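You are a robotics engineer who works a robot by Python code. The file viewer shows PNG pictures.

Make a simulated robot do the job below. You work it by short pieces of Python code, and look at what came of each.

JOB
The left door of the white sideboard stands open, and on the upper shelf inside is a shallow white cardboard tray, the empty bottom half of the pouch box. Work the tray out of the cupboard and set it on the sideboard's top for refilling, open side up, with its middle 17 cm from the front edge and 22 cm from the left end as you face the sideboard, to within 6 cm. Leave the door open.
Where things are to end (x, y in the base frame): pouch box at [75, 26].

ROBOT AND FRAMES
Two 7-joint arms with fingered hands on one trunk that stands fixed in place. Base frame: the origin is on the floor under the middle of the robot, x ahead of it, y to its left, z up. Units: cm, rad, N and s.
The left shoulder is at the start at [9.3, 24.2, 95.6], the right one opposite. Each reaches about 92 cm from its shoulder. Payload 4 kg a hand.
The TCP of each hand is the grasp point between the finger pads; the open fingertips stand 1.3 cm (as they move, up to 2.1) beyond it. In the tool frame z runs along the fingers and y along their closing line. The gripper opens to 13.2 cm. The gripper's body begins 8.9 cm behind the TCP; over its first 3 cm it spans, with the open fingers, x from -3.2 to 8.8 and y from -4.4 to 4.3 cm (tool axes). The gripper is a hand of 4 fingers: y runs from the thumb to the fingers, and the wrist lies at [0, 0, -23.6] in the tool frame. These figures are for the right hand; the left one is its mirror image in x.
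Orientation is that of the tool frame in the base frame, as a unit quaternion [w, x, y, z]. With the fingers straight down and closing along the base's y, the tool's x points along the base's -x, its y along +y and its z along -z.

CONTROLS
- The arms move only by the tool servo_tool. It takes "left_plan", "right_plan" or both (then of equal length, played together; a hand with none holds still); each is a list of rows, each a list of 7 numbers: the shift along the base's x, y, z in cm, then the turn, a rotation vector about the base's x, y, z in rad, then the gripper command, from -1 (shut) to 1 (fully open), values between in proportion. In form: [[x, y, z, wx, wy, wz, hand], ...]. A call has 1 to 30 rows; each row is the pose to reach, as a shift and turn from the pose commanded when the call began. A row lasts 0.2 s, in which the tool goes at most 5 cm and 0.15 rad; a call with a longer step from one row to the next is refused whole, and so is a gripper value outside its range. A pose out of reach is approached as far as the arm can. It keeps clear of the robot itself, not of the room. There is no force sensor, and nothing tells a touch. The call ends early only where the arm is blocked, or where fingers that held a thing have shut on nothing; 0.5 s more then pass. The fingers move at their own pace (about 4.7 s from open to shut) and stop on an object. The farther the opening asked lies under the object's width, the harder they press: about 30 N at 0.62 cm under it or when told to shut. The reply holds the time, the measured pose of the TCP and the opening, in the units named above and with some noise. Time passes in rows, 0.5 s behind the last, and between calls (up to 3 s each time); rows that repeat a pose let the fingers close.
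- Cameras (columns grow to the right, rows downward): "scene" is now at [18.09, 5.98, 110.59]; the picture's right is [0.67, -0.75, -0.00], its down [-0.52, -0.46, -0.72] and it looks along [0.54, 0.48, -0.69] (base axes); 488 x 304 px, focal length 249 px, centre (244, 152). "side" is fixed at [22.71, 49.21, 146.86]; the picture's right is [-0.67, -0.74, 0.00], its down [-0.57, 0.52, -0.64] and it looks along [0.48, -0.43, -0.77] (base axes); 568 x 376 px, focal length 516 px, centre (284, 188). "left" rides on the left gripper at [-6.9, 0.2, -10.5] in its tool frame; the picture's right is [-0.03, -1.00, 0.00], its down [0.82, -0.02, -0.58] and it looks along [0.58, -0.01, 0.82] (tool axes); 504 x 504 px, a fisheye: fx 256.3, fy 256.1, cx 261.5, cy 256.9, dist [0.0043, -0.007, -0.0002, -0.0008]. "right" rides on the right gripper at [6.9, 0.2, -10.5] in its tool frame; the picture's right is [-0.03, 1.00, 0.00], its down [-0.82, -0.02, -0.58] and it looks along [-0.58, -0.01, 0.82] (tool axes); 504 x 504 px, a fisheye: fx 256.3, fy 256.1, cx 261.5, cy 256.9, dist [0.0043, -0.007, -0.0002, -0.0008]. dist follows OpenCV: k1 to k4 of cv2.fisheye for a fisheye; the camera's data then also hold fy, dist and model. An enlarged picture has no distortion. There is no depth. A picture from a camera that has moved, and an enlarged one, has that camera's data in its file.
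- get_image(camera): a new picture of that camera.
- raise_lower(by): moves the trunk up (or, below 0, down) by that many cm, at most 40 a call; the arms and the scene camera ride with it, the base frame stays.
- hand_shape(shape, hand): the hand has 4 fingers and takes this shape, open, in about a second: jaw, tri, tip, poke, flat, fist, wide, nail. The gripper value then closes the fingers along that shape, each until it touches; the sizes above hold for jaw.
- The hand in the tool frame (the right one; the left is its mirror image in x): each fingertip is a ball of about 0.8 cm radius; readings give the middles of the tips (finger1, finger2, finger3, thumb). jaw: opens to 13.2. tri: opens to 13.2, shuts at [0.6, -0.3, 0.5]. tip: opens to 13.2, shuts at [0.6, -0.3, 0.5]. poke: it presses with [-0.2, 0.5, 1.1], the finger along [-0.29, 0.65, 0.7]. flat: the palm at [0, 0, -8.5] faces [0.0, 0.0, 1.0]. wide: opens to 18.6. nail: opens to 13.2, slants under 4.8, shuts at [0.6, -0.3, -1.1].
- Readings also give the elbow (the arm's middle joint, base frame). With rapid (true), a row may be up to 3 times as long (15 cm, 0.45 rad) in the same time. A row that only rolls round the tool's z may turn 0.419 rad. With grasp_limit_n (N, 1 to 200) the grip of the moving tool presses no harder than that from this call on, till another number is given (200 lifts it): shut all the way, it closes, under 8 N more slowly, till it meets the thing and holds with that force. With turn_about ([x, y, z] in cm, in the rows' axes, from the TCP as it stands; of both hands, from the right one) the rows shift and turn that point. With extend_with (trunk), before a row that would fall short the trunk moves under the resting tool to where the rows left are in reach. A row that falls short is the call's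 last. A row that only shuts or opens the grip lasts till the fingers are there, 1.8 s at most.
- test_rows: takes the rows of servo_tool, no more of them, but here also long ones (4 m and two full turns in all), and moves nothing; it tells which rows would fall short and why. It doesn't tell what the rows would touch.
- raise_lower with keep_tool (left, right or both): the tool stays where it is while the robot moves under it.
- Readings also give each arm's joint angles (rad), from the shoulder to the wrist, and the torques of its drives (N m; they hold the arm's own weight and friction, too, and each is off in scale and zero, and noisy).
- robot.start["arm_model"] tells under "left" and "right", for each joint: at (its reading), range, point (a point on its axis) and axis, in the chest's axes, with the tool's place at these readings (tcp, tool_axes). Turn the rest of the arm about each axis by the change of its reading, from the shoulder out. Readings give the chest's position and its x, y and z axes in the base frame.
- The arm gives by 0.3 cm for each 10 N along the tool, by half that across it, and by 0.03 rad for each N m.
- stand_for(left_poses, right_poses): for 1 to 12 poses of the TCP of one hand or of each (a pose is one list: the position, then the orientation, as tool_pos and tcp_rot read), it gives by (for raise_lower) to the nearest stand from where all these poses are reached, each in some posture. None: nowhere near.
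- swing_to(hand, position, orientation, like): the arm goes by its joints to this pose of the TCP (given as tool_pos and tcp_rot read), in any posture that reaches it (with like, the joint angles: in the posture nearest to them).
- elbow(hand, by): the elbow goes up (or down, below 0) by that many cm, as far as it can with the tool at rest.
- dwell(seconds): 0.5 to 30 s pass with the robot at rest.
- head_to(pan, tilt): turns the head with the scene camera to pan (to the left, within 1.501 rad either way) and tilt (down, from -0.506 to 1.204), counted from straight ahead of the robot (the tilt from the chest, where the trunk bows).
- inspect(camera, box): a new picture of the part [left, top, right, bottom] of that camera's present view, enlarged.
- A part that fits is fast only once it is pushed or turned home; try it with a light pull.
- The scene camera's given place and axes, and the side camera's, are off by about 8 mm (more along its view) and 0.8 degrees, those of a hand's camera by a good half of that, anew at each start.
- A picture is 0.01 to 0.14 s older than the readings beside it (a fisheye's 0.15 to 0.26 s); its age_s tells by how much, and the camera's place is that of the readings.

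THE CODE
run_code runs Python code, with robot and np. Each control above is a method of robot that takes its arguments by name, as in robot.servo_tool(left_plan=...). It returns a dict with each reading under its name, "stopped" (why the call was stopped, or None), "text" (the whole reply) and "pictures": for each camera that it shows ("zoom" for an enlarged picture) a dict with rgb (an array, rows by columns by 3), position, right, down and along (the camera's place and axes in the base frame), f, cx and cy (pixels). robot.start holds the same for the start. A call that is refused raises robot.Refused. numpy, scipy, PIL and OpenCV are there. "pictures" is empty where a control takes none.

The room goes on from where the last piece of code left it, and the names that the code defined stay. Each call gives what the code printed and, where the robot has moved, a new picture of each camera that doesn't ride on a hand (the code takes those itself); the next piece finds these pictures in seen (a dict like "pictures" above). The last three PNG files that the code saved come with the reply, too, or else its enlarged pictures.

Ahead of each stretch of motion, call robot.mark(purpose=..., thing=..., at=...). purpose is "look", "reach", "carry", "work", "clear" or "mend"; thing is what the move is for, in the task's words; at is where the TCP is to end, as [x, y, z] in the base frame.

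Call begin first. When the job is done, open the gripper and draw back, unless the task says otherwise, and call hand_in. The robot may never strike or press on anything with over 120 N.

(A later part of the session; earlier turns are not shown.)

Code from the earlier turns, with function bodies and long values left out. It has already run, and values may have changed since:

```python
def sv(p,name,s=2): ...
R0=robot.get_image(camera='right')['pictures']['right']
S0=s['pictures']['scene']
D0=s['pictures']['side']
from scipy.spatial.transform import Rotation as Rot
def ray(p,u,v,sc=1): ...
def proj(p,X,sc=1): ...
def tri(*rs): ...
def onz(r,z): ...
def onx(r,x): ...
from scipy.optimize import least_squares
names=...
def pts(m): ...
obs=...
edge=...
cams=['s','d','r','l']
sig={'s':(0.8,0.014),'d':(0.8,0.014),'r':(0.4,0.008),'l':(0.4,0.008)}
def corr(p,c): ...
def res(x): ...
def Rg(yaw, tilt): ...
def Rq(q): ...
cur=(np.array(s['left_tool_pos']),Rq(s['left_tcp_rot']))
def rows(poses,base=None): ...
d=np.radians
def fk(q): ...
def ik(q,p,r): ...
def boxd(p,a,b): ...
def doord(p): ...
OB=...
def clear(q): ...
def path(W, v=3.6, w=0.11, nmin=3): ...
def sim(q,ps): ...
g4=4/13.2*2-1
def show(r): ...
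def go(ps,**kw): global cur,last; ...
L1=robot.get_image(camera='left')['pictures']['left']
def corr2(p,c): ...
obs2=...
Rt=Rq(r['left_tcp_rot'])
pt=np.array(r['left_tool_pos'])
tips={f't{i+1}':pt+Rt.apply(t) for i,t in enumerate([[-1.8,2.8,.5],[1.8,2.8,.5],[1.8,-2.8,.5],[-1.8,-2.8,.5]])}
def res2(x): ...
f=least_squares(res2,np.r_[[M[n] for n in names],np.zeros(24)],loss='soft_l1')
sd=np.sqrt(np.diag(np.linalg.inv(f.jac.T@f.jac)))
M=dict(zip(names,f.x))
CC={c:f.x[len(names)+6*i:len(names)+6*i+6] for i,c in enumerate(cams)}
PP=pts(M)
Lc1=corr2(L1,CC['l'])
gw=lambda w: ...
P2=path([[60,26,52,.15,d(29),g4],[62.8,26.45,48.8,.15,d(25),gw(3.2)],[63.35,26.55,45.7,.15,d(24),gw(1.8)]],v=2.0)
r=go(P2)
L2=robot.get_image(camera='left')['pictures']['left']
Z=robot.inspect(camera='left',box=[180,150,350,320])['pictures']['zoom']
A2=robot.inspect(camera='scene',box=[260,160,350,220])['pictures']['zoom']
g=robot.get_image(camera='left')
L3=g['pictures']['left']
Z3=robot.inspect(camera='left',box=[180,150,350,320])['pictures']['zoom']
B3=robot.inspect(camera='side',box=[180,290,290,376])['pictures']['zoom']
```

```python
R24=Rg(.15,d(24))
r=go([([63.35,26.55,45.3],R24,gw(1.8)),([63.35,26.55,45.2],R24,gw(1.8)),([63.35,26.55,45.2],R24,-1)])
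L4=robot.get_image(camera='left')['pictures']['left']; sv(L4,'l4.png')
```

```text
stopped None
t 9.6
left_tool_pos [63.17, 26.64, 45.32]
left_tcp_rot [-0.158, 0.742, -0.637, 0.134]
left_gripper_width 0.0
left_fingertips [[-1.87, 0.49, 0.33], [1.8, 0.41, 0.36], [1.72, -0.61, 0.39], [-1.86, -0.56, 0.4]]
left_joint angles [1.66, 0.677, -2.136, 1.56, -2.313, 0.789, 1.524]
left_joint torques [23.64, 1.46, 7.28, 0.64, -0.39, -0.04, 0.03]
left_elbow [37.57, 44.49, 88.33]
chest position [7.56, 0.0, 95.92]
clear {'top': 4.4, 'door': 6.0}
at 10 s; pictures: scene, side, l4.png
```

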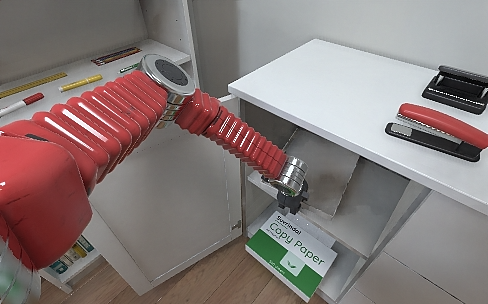

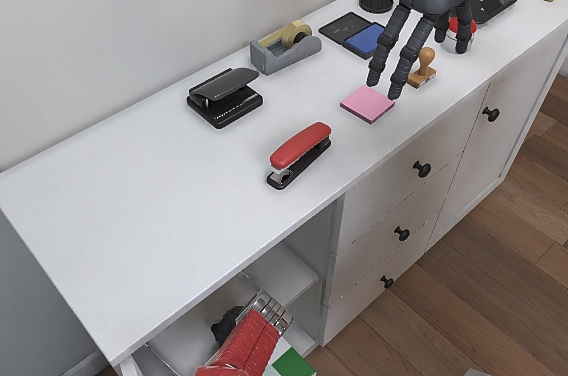

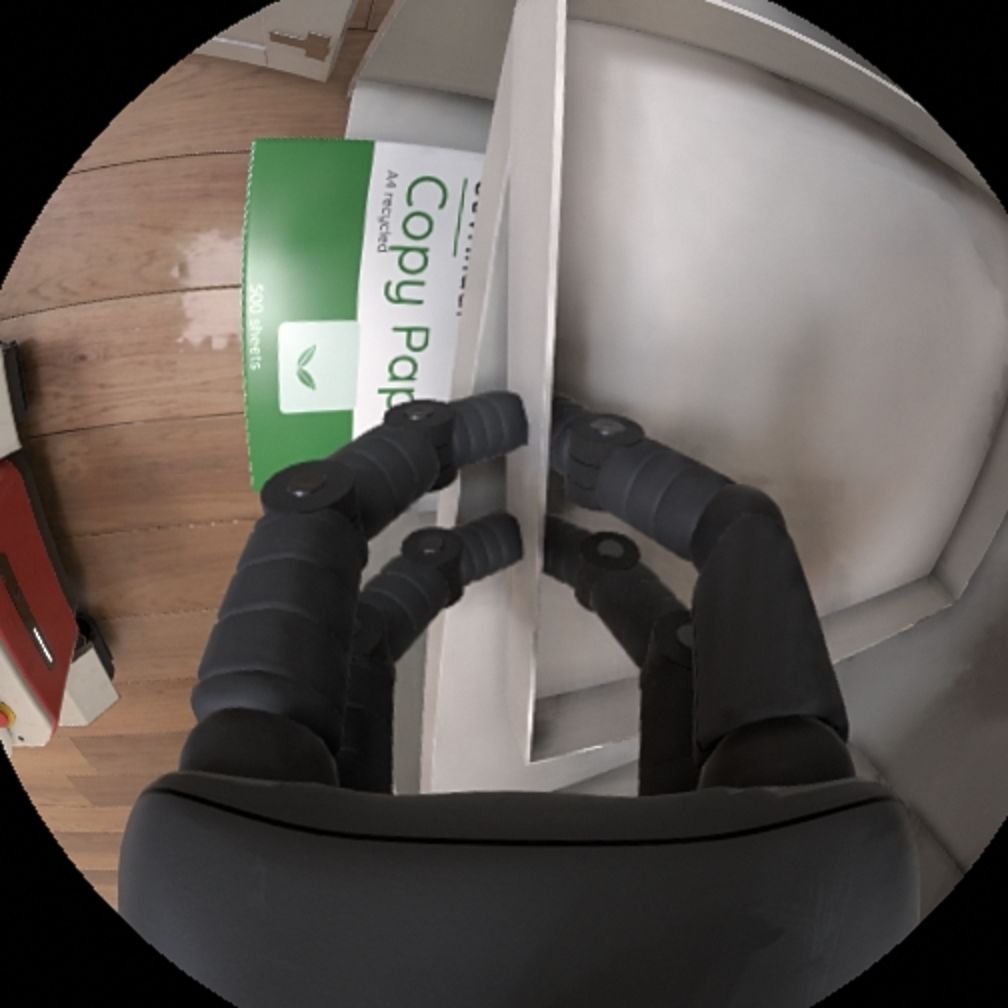

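```python
TW,TD,TH=24.05,30.7,3.27
TC=dict(FRt=[0,-TW/2,TH],FRb=[0,-TW/2,0],FLt=[0,TW/2,TH],FLb=[0,TW/2,0],BRt=[TD,-TW/2,TH],BRb=[TD,-TW/2,.1],BLt=[TD,TW/2,TH],BLb=[TD,TW/2,.1])
def fit_tray(po,ed,x0):
    def rs(x):
        R=Rot.from_euler('ZYX',x[3:]); W={k:x[:3]+R.apply(v) for k,v in TC.items()}; r=[]
        for n,p,u,v,sc in po: r+=list((proj(p,W[n],sc)-[u,v])/sc/p['f']/.004)
        for a,b,p,u,v,sc in ed:
            o,dd=ray(p,u,v,sc); n=np.cross(W[a]-o,W[b]-o); r.append(n@dd/np.linalg.norm(n)/.004)
        return r
    f=least_squares(rs,x0); print('tray',f.x[:3].round(2),'ypr',np.degrees(f.x[3:]).round(1),'res',f.fun.round(1)); return f.x
p=corr2(L4,CC['l'])
X=fit_tray([('FRt',p,530,762,2),('BRt',p,958,599,2),('BRb',p,931,573,2)],[('FRt','FLt',p,562,20,2),('FRt','FLt',p,553,300,2),('FRb','FLb',p,510,200,2),('FRb','FLb',p,507,480,2),('FLb','BLb',p,600,24,2),('FLb','BLb',p,900,135,2),('FLt','BLt',p,800,35,2)],[63.6,26.6,43.7,.15,-.2,0])
Rt=Rq(last['left_tcp_rot']); pt=np.array(last['left_tool_pos'])
relR=Rt.inv()*Rot.from_euler('ZYX',X[3:]); relp=Rt.inv().apply(X[:3]-pt)
G=np.array([[a,b,c] for a in np.linspace(0,TD,16) for b in np.linspace(-TW/2,TW/2,13) for c in(0,TH)])
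OB['shelf']=lambda p:boxd(p,[62,2,42],[99,45,43.7]); OB['body']=lambda p:boxd(p,[-20,-17,0],[20,17,120]); OB['rhand']=lambda p:boxd(p,[44,-13,102],[58,4,130])
def sim2(q,ps):
    for p,r,g in ps:
        q=ik(q,p,r); x,R,P,_=fk(q); W=p+r.apply(relp+relR.apply(G))
        print(np.round(p,1),'elb',P[3].round(0),q.round(1),list(clear(q).values()),{k:round(float(f(W).min()),1) for k,f in OB.items() if f(W).min()<10})
    return q
t0=d(14)
Wout=[[*cur[0],.15,d(24),-1],[60,26.2,47.8,d(7),d(20),-1],[48,26.5,51,d(-6),t0,-1],[40,31,55,d(-40),t0,-1],[37.5,34,62,d(-72),t0,-1],[37.5,34.5,72,d(-80),t0,-1],[38,34.5,85,d(-80),t0,-1],[42,34,93,d(-62),t0,-1],[53,31,94,d(-18),t0,-1],[60,28.3,88,0,t0,-1]]
P3=path(Wout,v=3.0,w=.1); print(len(P3)); q=sim2(last['left_joint angles'],P3)
print(robot.test_rows(left_plan=rows(P3[1::2]))['text'])
```

```text
tray [63.68 26.76 43.57] ypr [ 8.7 -8.3 -1.1] res [-0.8  0.5  0.3  0.1 -0.5 -0.7  0.4  0.4 -0.9 -0.8  0.3  0.2 -0.4]
41
[62.6 26.4 45.9] elb [38. 45. 89.] [ 1.7  0.7 -2.1  1.6 -2.3  0.8  1.5] [4.2, 6.2] {'door': 7.3, 'lwall': 2.1, 'shelf': 0.3}
[60.9 26.2 47.3] elb [37. 46. 90.] [ 1.7  0.7 -2.1  1.7 -2.2  0.8  1.5] [4.0, 6.5] {'door': 7.2, 'lwall': 2.7, 'shelf': 1.8}
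[58.2 26.2 48.5] elb [36. 47. 91.] [ 1.7  0.8 -2.2  1.8 -2.2  0.9  1.5] [4.7, 6.7] {'door': 7.0, 'lwall': 3.6, 'shelf': 3.0}
[55.1 26.3 49.3] elb [35. 48. 92.] [ 1.8  0.8 -2.2  1.9 -2.2  0.9  1.4] [6.2, 6.8] {'door': 6.9, 'lwall': 4.9, 'shelf': 3.7}
[51.9 26.3 50. ] elb [34. 50. 92.] [ 1.8  0.9 -2.2  2.  -2.2  0.9  1.4] [8.3, 6.9] {'door': 7.1, 'lwall': 6.6, 'shelf': 4.0}
[49.2 26.4 50.6] elb [32. 51. 93.] [ 1.8  0.9 -2.2  2.1 -2.3  0.9  1.4] [10.4, 7.0] {'door': 7.6, 'lwall': 7.2, 'shelf': 4.1}
[47.2 26.6 51.3] elb [31. 52. 93.] [ 1.8  1.  -2.3  2.1 -2.3  0.9  1.3] [12.2, 7.1] {'door': 8.3, 'div': 8.5, 'lwall': 7.9, 'shelf': 4.7}
[45.4 27.1 52. ] elb [30. 53. 94.] [ 1.9  1.  -2.3  2.2 -2.3  0.9  1.2] [13.7, 7.2] {'door': 8.8, 'div': 6.5, 'lwall': 8.6, 'shelf': 5.3}
[43.9 27.9 52.6] elb [28. 54. 94.] [ 1.9  1.1 -2.3  2.2 -2.3  0.9  1.1] [15.0, 7.1] {'door': 8.8, 'div': 4.7, 'lwall': 9.2, 'shelf': 5.9}
[42.5 28.8 53.2] elb [26. 56. 95.] [ 2.   1.1 -2.4  2.3 -2.3  0.8  1. ] [15.8, 7.0] {'door': 8.4, 'div': 3.1, 'lwall': 9.9, 'shelf': 6.5}
[41.3 29.8 53.8] elb [24. 57. 95.] [ 2.   1.2 -2.4  2.3 -2.3  0.8  0.8] [15.8, 7.0] {'door': 8.1, 'div': 1.6, 'shelf': 7.2}
[40.4 30.6 54.6] elb [22. 57. 96.] [ 2.1  1.3 -2.5  2.3 -2.2  0.8  0.6] [15.7, 6.9] {'door': 8.0, 'div': 0.7, 'shelf': 7.9}
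[39.7 31.3 55.4] elb [20. 58. 96.] [ 2.1  1.3 -2.5  2.3 -2.1  0.8  0.4] [15.3, 6.9] {'door': 8.1, 'div': 2.8, 'shelf': 8.8}
[39.  31.9 56.4] elb [18. 59. 96.] [ 2.2  1.4 -2.6  2.3 -2.   0.8  0.2] [14.9, 6.9] {'door': 8.3, 'div': 4.5, 'shelf': 9.7}
[38.5 32.6 57.4] elb [16. 59. 96.] [ 2.3  1.4 -2.6  2.3 -2.   0.9 -0. ] [14.4, 7.0] {'door': 8.7, 'div': 5.6}
[38.  33.1 58.6] elb [14. 59. 95.] [ 2.3  1.5 -2.6  2.3 -1.9  0.9 -0.2] [13.8, 7.1] {'door': 9.2, 'div': 6.2}
[37.7 33.6 60.1] elb [13. 60. 94.] [ 2.4  1.6 -2.5  2.3 -1.8  1.  -0.4] [13.2, 7.2] {'door': 9.7, 'div': 6.3}
[37.5 34.  61.7] elb [12. 60. 94.] [ 2.4  1.6 -2.5  2.3 -1.7  1.1 -0.5] [12.6, 7.1] {'div': 6.0}
[37.5 34.2 63.9] elb [11. 60. 94.] [ 2.5  1.6 -2.5  2.4 -1.7  1.2 -0.6] [12.0, 7.1] {'div': 5.6, 'body': 9.4}
[37.5 34.4 67. ] elb [10. 60. 93.] [ 2.5  1.6 -2.4  2.4 -1.6  1.3 -0.6] [11.7, 7.1] {'top': 9.4, 'div': 5.3, 'body': 8.8}
[37.5 34.5 70.3] elb [10. 60. 93.] [ 2.6  1.7 -2.3  2.4 -1.5  1.4 -0.7] [11.7, 7.7] {'top': 6.6, 'div': 5.5, 'body': 8.4}
[37.5 34.5 73.4] elb [10. 60. 94.] [ 2.6  1.7 -2.3  2.4 -1.4  1.5 -0.7] [12.3, 9.0] {'top': 4.2, 'div': 5.5, 'stapler': 9.7, 'body': 8.3}
[37.6 34.5 76.4] elb [11. 60. 94.] [ 2.7  1.6 -2.2  2.4 -1.3  1.5 -0.6] [13.4, 10.8] {'top': 3.1, 'div': 5.5, 'stapler': 8.4, 'body': 8.3}
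[37.7 34.5 79.5] elb [11. 60. 95.] [ 2.7  1.6 -2.2  2.3 -1.3  1.6 -0.6] [14.9, 12.1] {'top': 3.1, 'div': 5.5, 'stapler': 8.0, 'body': 8.4}
[37.8 34.5 82.4] elb [12. 60. 96.] [ 2.7  1.6 -2.1  2.3 -1.2  1.6 -0.6] [16.6, 13.0] {'top': 3.0, 'div': 6.0, 'stapler': 7.9, 'body': 8.6}
[38.  34.5 85.2] elb [13. 59. 98.] [ 2.8  1.5 -2.1  2.3 -1.1  1.7 -0.6] [18.4, 14.1] {'top': 4.3, 'div': 7.5, 'stapler': 7.7, 'body': 8.8}
[38.9 34.4 88.4] elb [14. 59. 99.] [ 2.8  1.5 -2.   2.2 -1.1  1.7 -0.5] [20.1, 15.6] {'top': 6.5, 'div': 9.9, 'stapler': 5.2}
[40.3 34.2 91.4] elb [ 15.  59. 102.] [ 2.8  1.4 -2.   2.2 -1.   1.7 -0.4] [21.0, 17.4] {'top': 9.4, 'stapler': 2.5, 'rhand': 9.9}
[41.9 34.  93. ] elb [ 16.  58. 103.] [ 2.9  1.4 -2.   2.1 -1.   1.7 -0.3] [21.1, 18.8] {'stapler': 4.0, 'rhand': 8.1}
[43.2 33.8 93.2] elb [ 17.  58. 104.] [ 2.9  1.3 -2.   2.1 -1.1  1.7 -0.2] [20.6, 19.5] {'stapler': 4.4, 'rhand': 7.8}
[44.5 33.5 93.5] elb [ 17.  58. 105.] [ 2.8  1.3 -2.   2.1 -1.1  1.6 -0.1] [20.0, 20.2] {'stapler': 4.7, 'rhand': 7.6}
[45.8 33.2 93.6] elb [ 18.  57. 106.] [ 2.8  1.3 -2.   2.  -1.1  1.6 -0. ] [19.5, 20.9] {'stapler': 4.9, 'rhand': 7.5}
[47.1 32.8 93.8] elb [ 19.  57. 107.] [ 2.8  1.2 -2.1  2.  -1.1  1.6  0.1] [18.9, 21.6] {'stapler': 5.1, 'rhand': 8.0}
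[48.5 32.4 93.9] elb [ 20.  56. 108.] [ 2.8  1.2 -2.1  2.  -1.1  1.6  0.2] [18.3, 22.3] {'stapler': 5.3, 'rhand': 9.5}
[50. 32. 94.] elb [ 21.  55. 109.] [ 2.8  1.1 -2.1  2.  -1.2  1.5  0.3] [17.8, 22.5] {'stapler': 5.4}
[51.6 31.5 94. ] elb [ 22.  54. 110.] [ 2.8  1.1 -2.1  1.9 -1.2  1.5  0.4] [17.2, 22.7] {'stapler': 5.5}
[53.3 30.9 94. ] elb [ 23.  53. 111.] [ 2.8  1.  -2.1  1.9 -1.2  1.5  0.5] [16.7, 22.8] {'stapler': 5.5}
[55.3 30.2 92.9] elb [ 25.  52. 112.] [ 2.7  1.  -2.1  1.9 -1.2  1.4  0.6] [15.1, 22.1] {'stapler': 4.5}
[57.5 29.3 90.7] elb [ 26.  51. 112.] [ 2.7  0.9 -2.1  1.8 -1.2  1.4  0.7] [12.6, 20.7] {'top': 8.8, 'stapler': 2.9}
[59.2 28.6 88.9] elb [ 28.  50. 112.] [ 2.7  0.9 -2.2  1.8 -1.3  1.3  0.8] [10.7, 19.7] {'top': 6.9, 'stapler': 3.1}
[60.  28.3 88. ] elb [ 29.  49. 112.] [ 2.6  0.8 -2.2  1.8 -1.3  1.3  0.8] [9.9, 19.4] {'top': 6.1, 'lwall': 9.3, 'stapler': 3.8}
every row is in reach
left fingertips at the last pose, as now bent (base frame): [[58.7, 30.5, 88.5], [58.6, 26.9, 88.5], [59.7, 26.8, 88.8], [59.8, 30.4, 88.8]]
at 10 s; pictures: scene, side
```

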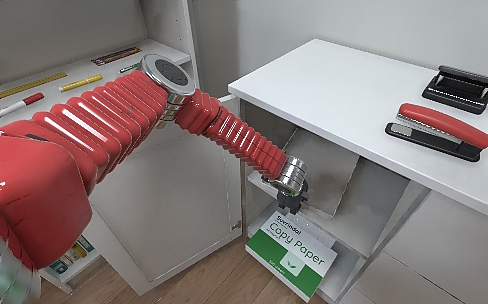

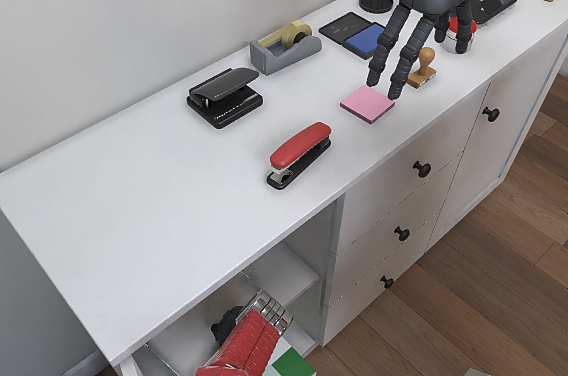

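```python
t0=d(17)
OB['top']=lambda p:boxd(p,[58,-90,77.5],[100,48,80])
P3=path([[*cur[0],.15,d(24),-1],[60,26.2,47.8,d(7),d(21),-1],[45,28.5,52,d(-2),t0,-1]],v=3.0,w=.1)
q=sim2(last['left_joint angles'],P3); print()
W4=[[45,28.5,52,d(-2),t0,-1],[38.5,32.5,55,d(-26),t0,-1],[36.5,34.5,60,d(-62),t0,-1],[36.5,35,71,d(-79),t0,-1],[37,35,86,d(-79),t0,-1],[40,34.5,94,d(-68),t0,-1]]
P4=path(W4,v=3.2,w=.11); q=sim2(q,P4)
print(robot.test_rows(left_plan=rows((P3+P4)[::2]))['text'])
robot.mark(purpose='carry',thing='pouch box tray',at=[60.3,28,81.7])
r=go(P3)
L5=robot.get_image(camera='left')['pictures']['left']; sv(L5,'l5.png')
```

```text
[62.6 26.4 45.9] elb [38. 45. 89.] [ 1.7  0.7 -2.1  1.6 -2.3  0.8  1.5] [5.0, 6.1] {'door': 7.3, 'lwall': 2.2, 'shelf': 0.3}
[61.  26.2 47.2] elb [37. 46. 90.] [ 1.7  0.7 -2.1  1.7 -2.3  0.8  1.5] [4.8, 6.5] {'door': 7.2, 'lwall': 2.7, 'shelf': 1.7}
[58.7 26.2 48.4] elb [36. 47. 91.] [ 1.7  0.8 -2.2  1.8 -2.3  0.9  1.5] [5.7, 6.6] {'door': 7.0, 'lwall': 3.4, 'shelf': 3.0}
[56.2 26.3 49.5] elb [35. 48. 91.] [ 1.8  0.8 -2.2  1.9 -2.3  0.9  1.5] [6.6, 6.7] {'door': 6.7, 'lwall': 3.9, 'shelf': 4.2}
[53.6 26.6 50.5] elb [34. 50. 92.] [ 1.8  0.9 -2.2  2.  -2.3  0.9  1.5] [8.2, 6.8] {'door': 6.4, 'lwall': 4.4, 'shelf': 5.1}
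[51.  27.  51.3] elb [32. 51. 93.] [ 1.8  0.9 -2.2  2.  -2.3  0.9  1.5] [10.2, 6.9] {'door': 6.1, 'lwall': 4.8, 'shelf': 5.9}
[48.2 27.6 51.8] elb [31. 53. 93.] [ 1.8  1.  -2.2  2.1 -2.4  1.   1.5] [12.6, 6.8] {'door': 5.7, 'lwall': 5.2, 'shelf': 6.4}
[46.1 28.2 52. ] elb [29. 54. 93.] [ 1.8  1.  -2.3  2.2 -2.4  1.   1.5] [14.6, 6.6] {'door': 5.5, 'lwall': 5.0, 'shelf': 6.6}
[45.  28.5 52. ] elb [28. 54. 93.] [ 1.8  1.1 -2.3  2.2 -2.4  1.   1.5] [15.6, 6.5] {'door': 5.4, 'lwall': 4.9, 'shelf': 6.6}

[44.2 28.9 52.3] elb [27. 55. 93.] [ 1.8  1.1 -2.3  2.2 -2.4  0.9  1.4] [16.3, 6.5] {'door': 5.5, 'lwall': 5.0, 'shelf': 6.9}
[42.7 29.8 52.8] elb [25. 56. 94.] [ 1.9  1.2 -2.3  2.3 -2.4  0.9  1.3] [17.4, 6.3] {'door': 5.8, 'lwall': 5.4, 'shelf': 7.5}
[40.8 31.  53.5] elb [22. 57. 94.] [ 1.9  1.3 -2.4  2.3 -2.4  0.9  1.1] [18.8, 6.2] {'door': 6.5, 'div': 9.6, 'lwall': 6.3, 'shelf': 8.2}
[39.3 31.9 54.3] elb [19. 58. 94.] [ 2.   1.4 -2.4  2.4 -2.4  0.9  0.9] [19.1, 6.2] {'door': 6.1, 'div': 7.8, 'lwall': 7.4, 'shelf': 9.0}
[38.4 32.6 55.1] elb [16. 59. 94.] [ 2.   1.4 -2.5  2.4 -2.3  0.9  0.7] [18.9, 6.2] {'door': 5.9, 'div': 5.9, 'lwall': 8.7, 'shelf': 9.8}
[37.9 33.  55.8] elb [14. 59. 94.] [ 2.1  1.5 -2.5  2.4 -2.2  0.8  0.5] [18.5, 6.1] {'door': 5.9, 'div': 4.3, 'lwall': 9.9}
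[37.4 33.4 56.5] elb [12. 60. 94.] [ 2.1  1.6 -2.5  2.4 -2.2  0.9  0.3] [18.0, 6.0] {'door': 6.2, 'div': 5.3}
[37.  33.8 57.2] elb [11. 60. 94.] [ 2.1  1.6 -2.4  2.4 -2.1  0.9  0.1] [17.5, 5.9] {'door': 6.6, 'div': 6.8}
[36.7 34.1 58. ] elb [10. 60. 93.] [ 2.2  1.6 -2.4  2.4 -2.   0.9 -0.1] [16.9, 6.0] {'door': 7.1, 'div': 7.7}
[36.5 34.3 59. ] elb [ 9. 60. 93.] [ 2.2  1.7 -2.4  2.4 -1.9  1.  -0.3] [16.1, 6.1] {'door': 7.7, 'div': 8.1}
[36.5 34.5 60.3] elb [ 9. 60. 93.] [ 2.2  1.7 -2.3  2.4 -1.8  1.  -0.4] [15.2, 6.1] {'door': 8.4, 'div': 8.0}
[36.5 34.7 62.7] elb [ 8. 60. 93.] [ 2.2  1.7 -2.3  2.4 -1.7  1.1 -0.5] [14.0, 6.1] {'door': 9.2, 'div': 7.5, 'body': 9.8}
[36.5 34.9 66.1] elb [ 8. 60. 93.] [ 2.3  1.7 -2.2  2.4 -1.6  1.2 -0.7] [13.0, 6.2] {'top': 9.6, 'div': 6.5, 'body': 8.6}
[36.5 35.  69.7] elb [ 8. 60. 93.] [ 2.3  1.7 -2.1  2.4 -1.5  1.3 -0.7] [12.7, 6.7] {'top': 6.8, 'div': 6.4, 'body': 7.7}
[36.5 35.  72.8] elb [ 8. 60. 93.] [ 2.4  1.7 -2.1  2.4 -1.4  1.4 -0.7] [13.0, 8.0] {'top': 4.6, 'div': 6.5, 'stapler': 9.7, 'body': 7.6}
[36.6 35.  75.9] elb [ 8. 60. 93.] [ 2.4  1.7 -2.   2.4 -1.3  1.5 -0.7] [13.8, 9.8] {'top': 3.7, 'div': 6.4, 'stapler': 8.7, 'body': 7.7}
[36.6 35.  79. ] elb [ 9. 60. 94.] [ 2.5  1.7 -1.9  2.4 -1.3  1.6 -0.7] [15.1, 11.4] {'top': 3.6, 'div': 6.4, 'stapler': 8.6, 'body': 7.8}
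[36.8 35.  82.1] elb [10. 60. 95.] [ 2.5  1.7 -1.9  2.3 -1.2  1.6 -0.6] [16.6, 12.0] {'top': 3.6, 'div': 7.3, 'stapler': 8.4, 'body': 7.9}
[36.9 35.  85.1] elb [11. 60. 96.] [ 2.6  1.6 -1.8  2.3 -1.1  1.7 -0.6] [18.4, 12.8] {'top': 5.1, 'div': 9.2, 'stapler': 8.3, 'body': 8.1}
[37.4 35.  88.1] elb [12. 60. 97.] [ 2.6  1.6 -1.8  2.2 -1.1  1.7 -0.6] [20.3, 13.7] {'top': 7.2, 'stapler': 7.4, 'body': 8.8}
[38.5 34.8 91. ] elb [13. 59. 99.] [ 2.6  1.5 -1.8  2.2 -1.   1.7 -0.5] [21.4, 15.0] {'top': 9.6, 'stapler': 5.7, 'rhand': 8.7}
[39.5 34.6 93. ] elb [ 15.  59. 100.] [ 2.7  1.5 -1.7  2.1 -1.   1.8 -0.4] [22.0, 16.1] {'stapler': 5.9, 'rhand': 6.6}
[40.  34.5 94. ] elb [ 15.  59. 101.] [ 2.7  1.4 -1.7  2.1 -1.   1.8 -0.4] [22.4, 16.7] {'stapler': 6.7, 'rhand': 5.6}
every row is in reach
left fingertips at the last pose, as now bent (base frame): [[40.9, 35.6, 92.6], [37.5, 34.3, 92.6], [37.9, 33.3, 93.0], [41.3, 34.6, 93.0]]
stopped None
t 11.9
left_tool_pos [44.93, 28.57, 52.17]
left_tcp_rot [0.102, -0.687, 0.712, -0.103]
left_gripper_width 0.0
left_fingertips [[-1.87, 0.49, 0.33], [1.8, 0.41, 0.36], [1.72, -0.61, 0.39], [-1.86, -0.56, 0.4]]
left_joint angles [1.712, 1.114, -2.126, 2.227, -2.412, 1.016, 1.388]
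left_joint torques [15.59, 1.71, 6.7, 2.83, -0.37, -0.11, 0.03]
left_elbow [26.74, 54.64, 91.26]
chest position [7.47, 0.02, 96.1]
clear {'top': 15.6, 'door': 5.7}
at 12 s; pictures: scene, side, l5.png
```

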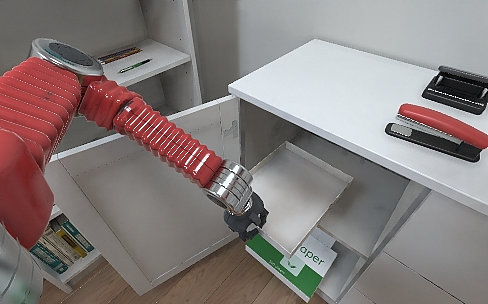

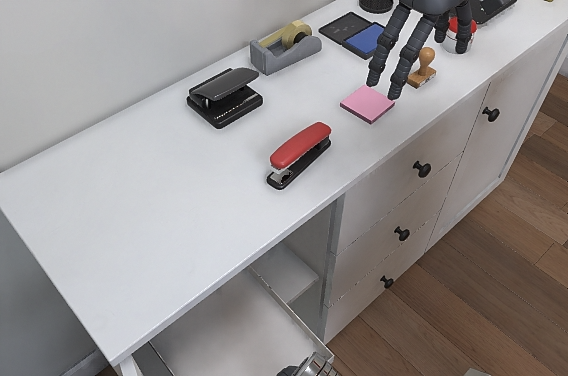

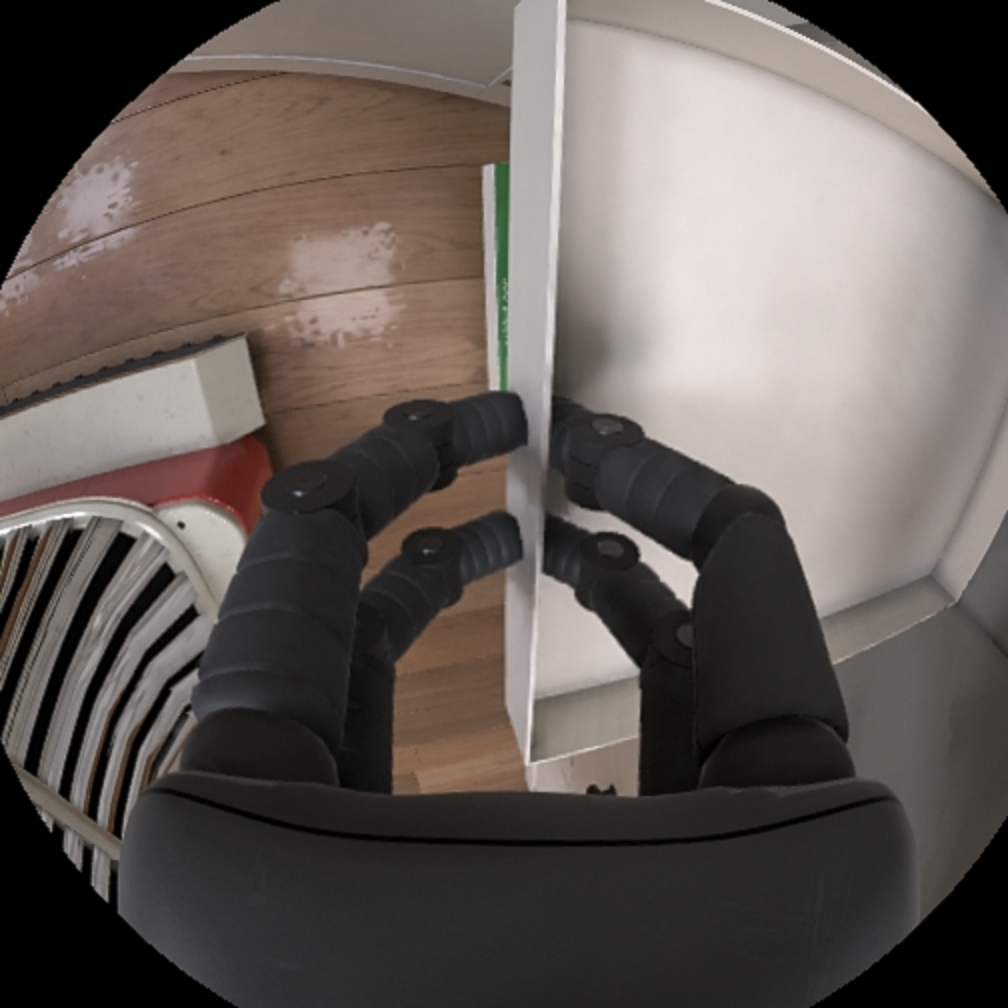

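```python
Sc=corr2(S0,CC['s']); Dc=corr2(D0,CC['d']); Rc=corr2(R0,CC['r'])
print('stapler nose top',tri(ray(Sc,1208,318,3),ray(Dc,276,158),ray(Rc,748,487,2)),'punch lever left',tri(ray(Sc,1318,205,3),ray(Rc,700,665,2)))
print('stapler base',onz(ray(Sc,1155,390,3),80.3),onz(ray(Dc,269,184),80.3),'punch',onz(ray(Sc,1266,288,3),80.3),onz(ray(Dc,187,101),80.3))
W4=[[45,28.5,52,d(-2),t0,-1],[38.5,32.5,56,d(-26),t0,-1],[36.5,34.5,61,d(-62),t0,-1],[36.3,35,71,d(-79),t0,-1],[37,35,88,d(-79),t0,-1]]
P4=path(W4,v=3.2,w=.11); print(len(P4))
r=go(P4)
L6=robot.get_image(camera='left')['pictures']['left']; sv(L6,'l6.png')
```

```text
stapler nose top (array([65.75, 10.96, 85.61]), [0.48, 0.56, 0.52]) punch lever left (array([83.34, 10.12, 86.73]), [0.0, 0.0])
stapler base [64.73 12.2  80.3 ] [66.48 12.12 80.3 ] punch [82.69 10.43 80.3 ] [93.35  9.75 80.3 ]
20
stopped None
t 16.2
left_tool_pos [36.84, 35.05, 88.2]
left_tcp_rot [0.016, -0.096, 0.984, -0.146]
left_gripper_width 0.0
left_fingertips [[-1.87, 0.49, 0.33], [1.8, 0.41, 0.36], [1.72, -0.61, 0.39], [-1.86, -0.56, 0.4]]
left_joint angles [2.257, 1.58, -1.429, 2.25, -1.045, 1.737, -0.583]
left_joint torques [8.35, -6.5, 7.24, -1.49, 0.33, -0.3, 0.05]
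left_elbow [11.74, 59.52, 97.13]
chest position [7.56, -0.07, 95.83]
clear {'top': 20.9, 'door': 13.6}
at 16 s; pictures: scene, side, l6.png
```

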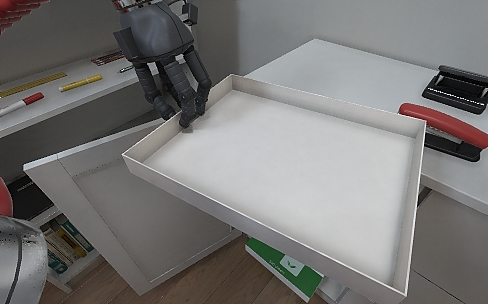

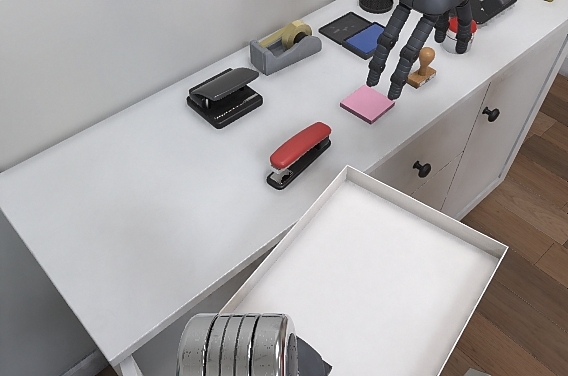

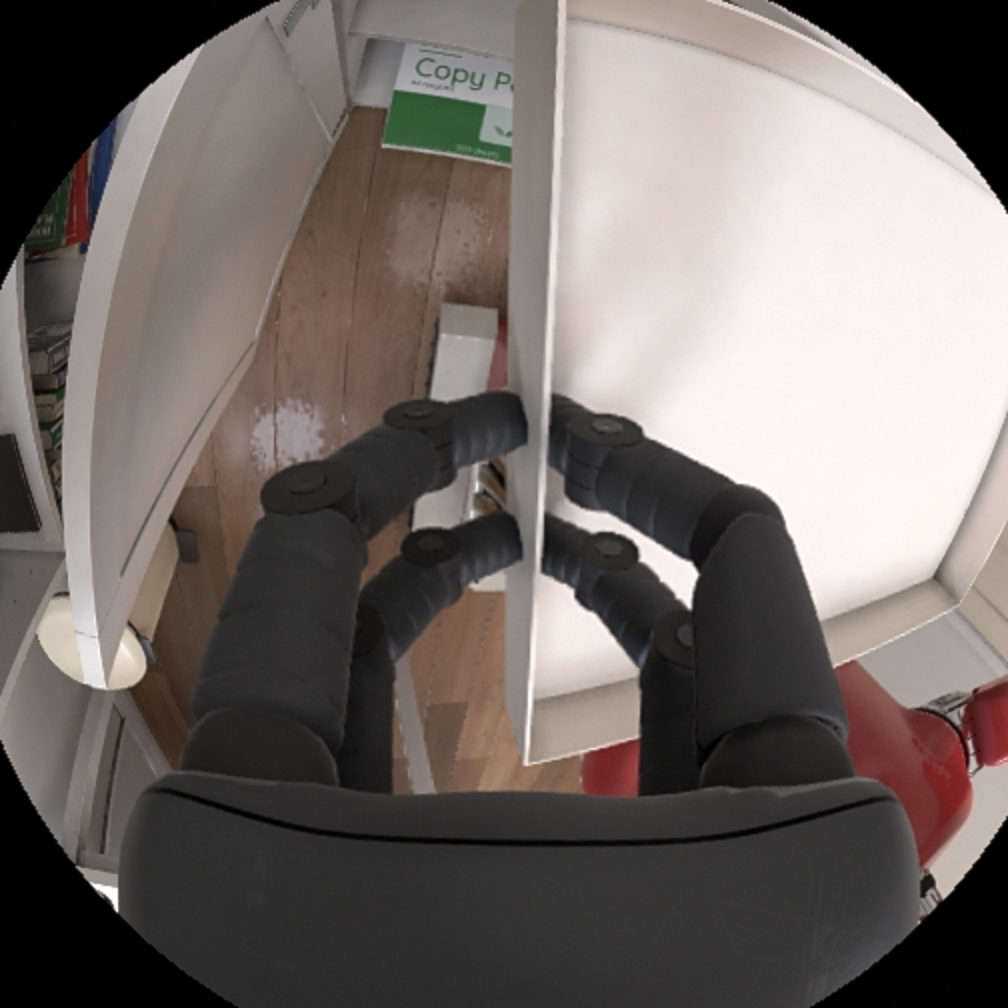

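```python
p=corr2(L6,CC['l']); ps=corr2(seen['scene'],CC['s']); pd=corr2(seen['side'],CC['d'])
X=fit_tray([('FRt',p,527,765,2),('BRt',p,958,604,2),('BRb',p,932,577,2),('FRt',ps,122,154,1),('FLt',ps,231,74,1),('BLt',ps,426,121,1),('BRt',ps,406,295,1),('BLt',pd,347,165,1),('BRt',pd,508,247,1)],[('FRt','FLt',p,562,20,2),('FRt','FLt',p,553,300,2),('FRb','FLb',p,510,200,2),('FRb','FLb',p,505,480,2),('FLb','BLb',p,600,24,2),('FLb','BLb',p,900,135,2),('FLt','BLt',p,800,35,2)],[37,35,86.5,d(-79),0,0])
Rt=Rq(last['left_tcp_rot']); pt=np.array(last['left_tool_pos'])
relR=Rt.inv()*Rot.from_euler('ZYX',X[3:]); relp=Rt.inv().apply(X[:3]-pt)
OB['stapler']=lambda p:np.minimum(boxd(p,[63,-5,79],[71,12.5,86]),boxd(p,[82,-2,79],[95,10.5,88]))
W5=[[37,35,88,d(-79),t0,-1],[39.5,34.6,92,d(-70),t0,-1],[46,33,93,d(-42),t0,-1],[56,29.5,90.5,d(-7),t0,-1],[60.2,27.5,84,0,t0,-1]]
P5=path(W5,v=3.2,w=.11); print(len(P5)); q=sim2(last['left_joint angles'],P5)
print(robot.test_rows(left_plan=rows(P5))['text'])
```

```text
tray [36.93 34.73 86.53] ypr [-79.1  -1.7  -0.1] res [-1.1  0.2 -0.4 -0.2 -1.5 -0.9 -0.1 -1.4  0.3 -0.8  1.5 -0.3  1.2  0.1
  0.2  0.2 -0.9 -0.1  0.2  1.  -0.5 -0.7 -0.  -0.1 -0.7]
16
[37.6 34.9 89.2] elb [13. 59. 97.] [ 2.3  1.6 -1.4  2.2 -1.   1.7 -0.5] [21.0, 13.8] {'top': 8.6, 'stapler': 7.2, 'body': 9.2}
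[38.8 34.7 91.4] elb [14. 59. 98.] [ 2.3  1.5 -1.4  2.2 -1.   1.8 -0.4] [21.4, 14.6] {'stapler': 5.8, 'rhand': 8.1}
[40.4 34.4 92.3] elb [16. 59. 99.] [ 2.3  1.5 -1.4  2.1 -1.1  1.8 -0.3] [20.9, 15.1] {'stapler': 5.4, 'rhand': 7.2}
[41.8 34.1 92.6] elb [17. 59. 99.] [ 2.3  1.4 -1.4  2.1 -1.1  1.8 -0.2] [20.3, 15.5] {'stapler': 5.8, 'rhand': 6.8}
[43.2 33.8 92.8] elb [ 18.  58. 100.] [ 2.3  1.4 -1.4  2.1 -1.1  1.7 -0.1] [19.6, 15.9] {'stapler': 6.0, 'rhand': 6.6}
[44.6 33.4 93. ] elb [ 19.  58. 100.] [ 2.3  1.4 -1.4  2.1 -1.2  1.7  0. ] [18.8, 16.3] {'stapler': 6.2, 'rhand': 6.4}
[46.1 33.  93. ] elb [ 20.  58. 101.] [ 2.3  1.3 -1.4  2.1 -1.2  1.7  0.1] [18.0, 16.8] {'stapler': 6.2, 'rhand': 6.7}
[47.8 32.5 92.9] elb [ 21.  57. 101.] [ 2.3  1.3 -1.4  2.1 -1.3  1.7  0.2] [17.0, 17.2] {'stapler': 6.0, 'rhand': 8.6}
[49.6 31.9 92.6] elb [ 22.  56. 102.] [ 2.3  1.2 -1.5  2.  -1.3  1.7  0.4] [15.9, 17.7] {'stapler': 5.7}
[51.4 31.3 92.2] elb [ 24.  56. 102.] [ 2.3  1.2 -1.5  2.  -1.4  1.7  0.5] [14.8, 18.2] {'stapler': 5.2}
[53.3 30.6 91.6] elb [ 26.  55. 103.] [ 2.3  1.1 -1.5  2.  -1.4  1.7  0.6] [13.5, 18.6] {'top': 10.0, 'stapler': 3.5}
[55.1 29.9 90.9] elb [ 27.  54. 103.] [ 2.3  1.1 -1.5  1.9 -1.4  1.6  0.7] [12.3, 19.0] {'top': 9.2, 'stapler': 3.3}
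[56.8 29.2 89.9] elb [ 29.  53. 103.] [ 2.2  1.  -1.6  1.9 -1.5  1.6  0.8] [10.9, 19.2] {'top': 8.2, 'stapler': 3.9}
[58.4 28.4 87.4] elb [ 30.  52. 103.] [ 2.2  1.  -1.6  1.9 -1.5  1.6  0.9] [8.3, 18.8] {'top': 5.7, 'lwall': 9.9, 'stapler': 3.3}
[59.6 27.8 85.1] elb [ 31.  52. 102.] [ 2.2  1.  -1.6  1.9 -1.6  1.5  0.9] [5.9, 17.9] {'top': 3.4, 'door': 8.6, 'lwall': 8.2, 'stapler': 3.1}
[60.2 27.5 84. ] elb [ 31.  51. 102.] [ 2.1  1.  -1.6  1.9 -1.6  1.5  0.9] [4.8, 17.4] {'top': 2.3, 'door': 8.1, 'lwall': 7.6, 'stapler': 3.0}
every row is in reach
left fingertips at the last pose, as now bent (base frame): [[59.7, 29.3, 83.6], [59.7, 25.7, 83.6], [60.8, 25.7, 83.9], [60.8, 29.3, 83.9]]
at 16 s; pictures: scene, side
```

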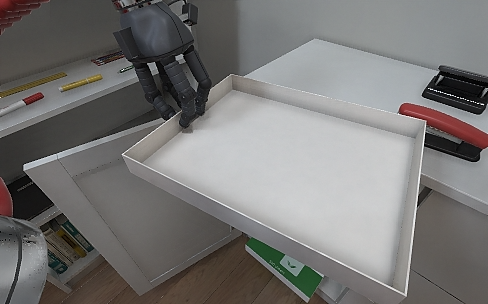

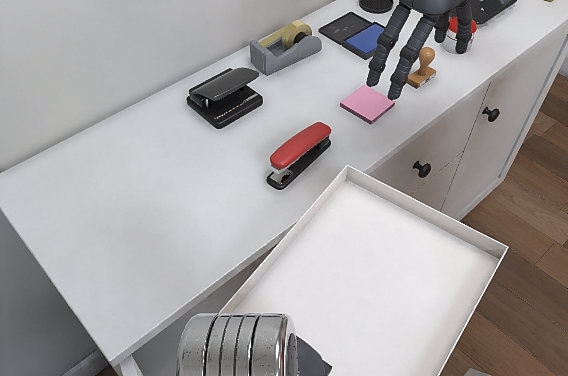

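```python
t1=d(15.5)
W5[-1]=[59.7,27.0,83.5,0,t1,-1]
r=go(path(W5,v=3.2,w=.11))
L7=robot.get_image(camera='left')['pictures']['left']; sv(L7,'l7.png')
```

```text
stopped None
t 20.1
left_tool_pos [59.63, 27.13, 83.7]
left_tcp_rot [0.096, -0.7, 0.701, -0.096]
left_gripper_width 0.0
left_fingertips [[-1.87, 0.49, 0.33], [1.8, 0.41, 0.36], [1.72, -0.61, 0.39], [-1.82, -0.49, 0.39]]
left_joint angles [2.173, 0.949, -1.656, 1.874, -1.562, 1.515, 0.923]
left_joint torques [20.32, -2.37, 9.44, -0.44, -0.46, -0.25, 0.02]
left_elbow [31.38, 51.35, 102.44]
chest position [7.58, -0.07, 95.83]
clear {'top': 4.6, 'door': 17.6}
at 20 s; pictures: scene, side, l7.png
```

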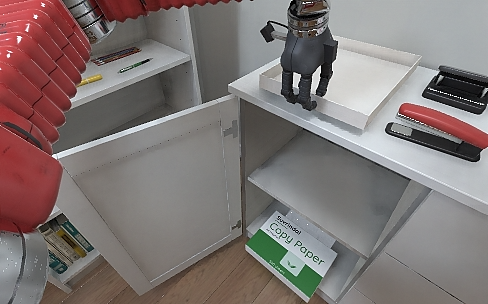

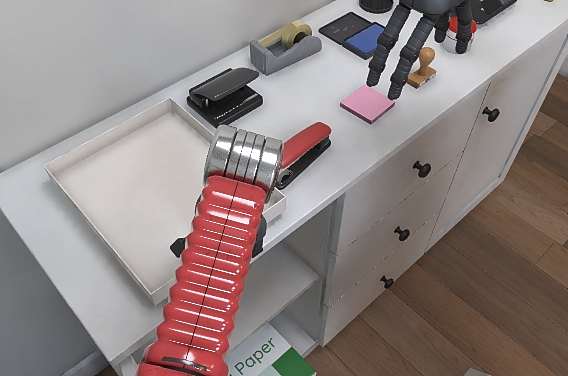

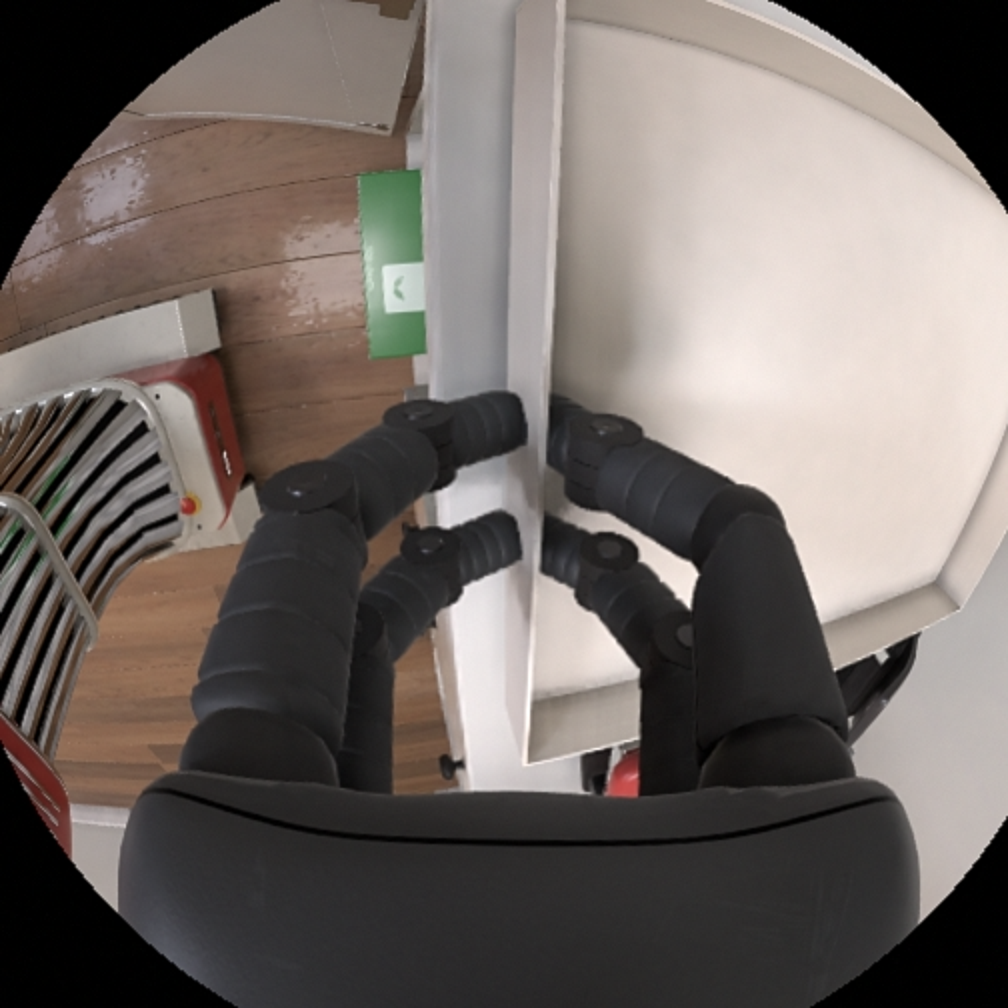

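```python
R1=Rg(0,t1)
robot.mark(purpose='carry',thing='pouch box tray',at=[59.7,26.9,81.4])
r=go([([59.7,26.9,z],R1,-1) for z in(82.8,82.1,81.6,81.3)])
L8=robot.get_image(camera='left')['pictures']['left']; sv(L8,'l8.png')
A8=robot.inspect(camera='scene',box=[235,25,445,155])['pictures']['zoom']; sv(A8,'a8.png',3)
```

```text
stopped None
t 21.1
left_tool_pos [59.68, 26.92, 81.75]
left_tcp_rot [0.098, -0.7, 0.701, -0.097]
left_gripper_width 0.0
left_fingertips [[-1.87, 0.49, 0.33], [1.8, 0.41, 0.36], [1.72, -0.61, 0.39], [-1.82, -0.49, 0.39]]
left_joint angles [2.159, 0.953, -1.695, 1.892, -1.59, 1.468, 0.937]
left_joint torques [15.69, -1.81, 6.28, -0.33, -0.23, 0.03, 0.1]
left_elbow [31.18, 51.44, 102.06]
chest position [7.43, 0.02, 96.05]
clear {'top': 2.9, 'door': 16.3}
at 21 s; pictures: scene, side, l8.png, a8.png
```

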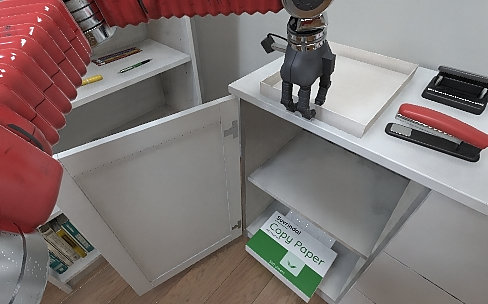

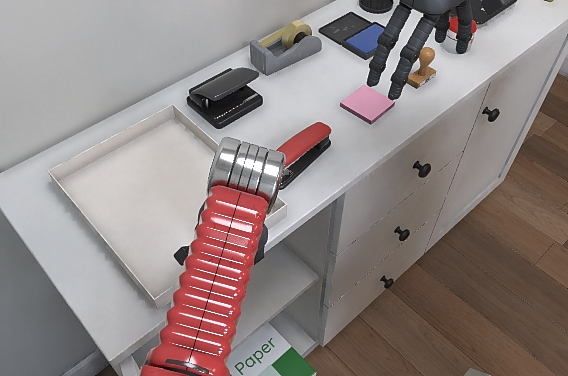

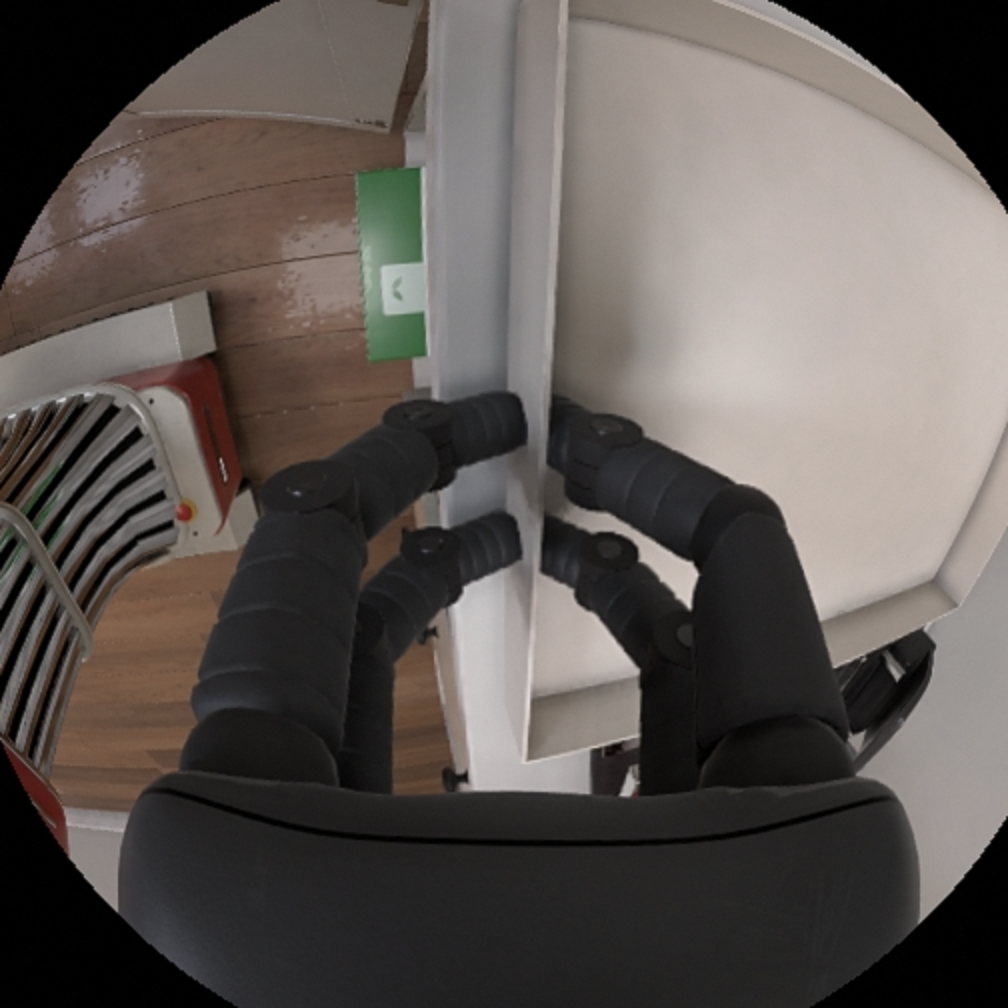

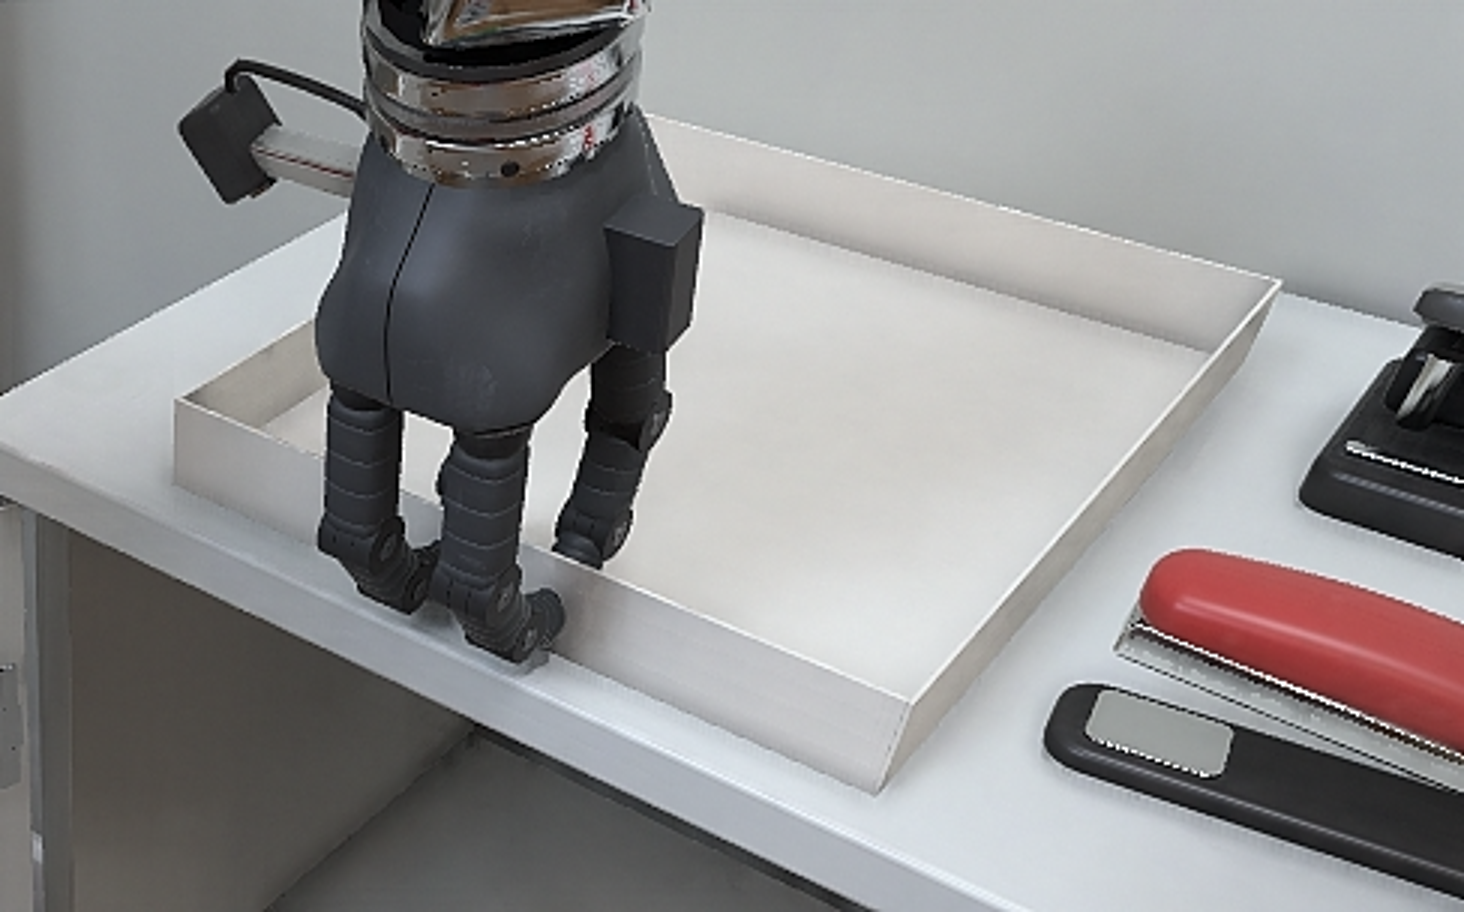

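```python
robot.mark(purpose='clear',thing='pouch box tray',at=[48,36,98])
g5=gw(4.5)
r=go([([59.7,26.9,z],R1,g5) for z in(81.5,81.6,81.7,81.85,82.0,82.2,82.4)])
ft=np.array(r['left_fingertips'])
if r['stopped'] is None and np.abs(ft[:,1]).min()>1.8:
    r=go(path([[59.7,26.9,82.4,0,t1,g5],[58.8,27.2,88,0,t1,gw(5)],[48,36,98,d(-15),d(12),1]],v=3.4))
A9=robot.inspect(camera='scene',box=[215,15,465,170])['pictures']['zoom']; sv(A9,'a9.png',3)
B9=robot.inspect(camera='side',box=[0,80,360,376])['pictures']['zoom']; sv(B9,'b9.png',2)
```

```text
stopped None
t 22.8
left_tool_pos [59.55, 26.84, 82.48]
left_tcp_rot [0.096, -0.7, 0.701, -0.094]
left_gripper_width 4.47
left_fingertips [[-1.82, 3.0, 0.53], [1.82, 2.92, 0.47], [1.74, -3.04, 0.5], [-1.82, -2.97, 0.52]]
left_joint angles [2.171, 0.946, -1.686, 1.881, -1.574, 1.489, 0.932]
left_joint torques [19.99, -3.35, 8.99, -0.81, -0.25, -0.1, 0.07]
left_elbow [31.37, 51.07, 102.26]
chest position [7.41, -0.11, 95.91]
clear {'top': 3.5, 'door': 17.0}
stopped None
t 25.1
left_tool_pos [47.94, 36.13, 98.36]
left_tcp_rot [0.065, -0.606, 0.789, -0.082]
left_gripper_width 8.61
left_fingertips [[-1.78, 5.27, 0.52], [1.74, 5.29, 0.44], [1.8, -5.32, 0.55], [-1.79, -5.37, 0.43]]
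left_joint angles [2.436, 1.197, -1.48, 1.904, -1.243, 1.902, 0.522]
left_joint torques [13.97, -7.7, 7.05, -1.57, -0.21, -0.09, 0.05]
left_elbow [22.39, 56.0, 104.85]
chest position [7.37, -0.1, 95.96]
clear {'top': 21.8, 'door': 19.9}
at 26 s; pictures: scene, side, a9.png, b9.png
```

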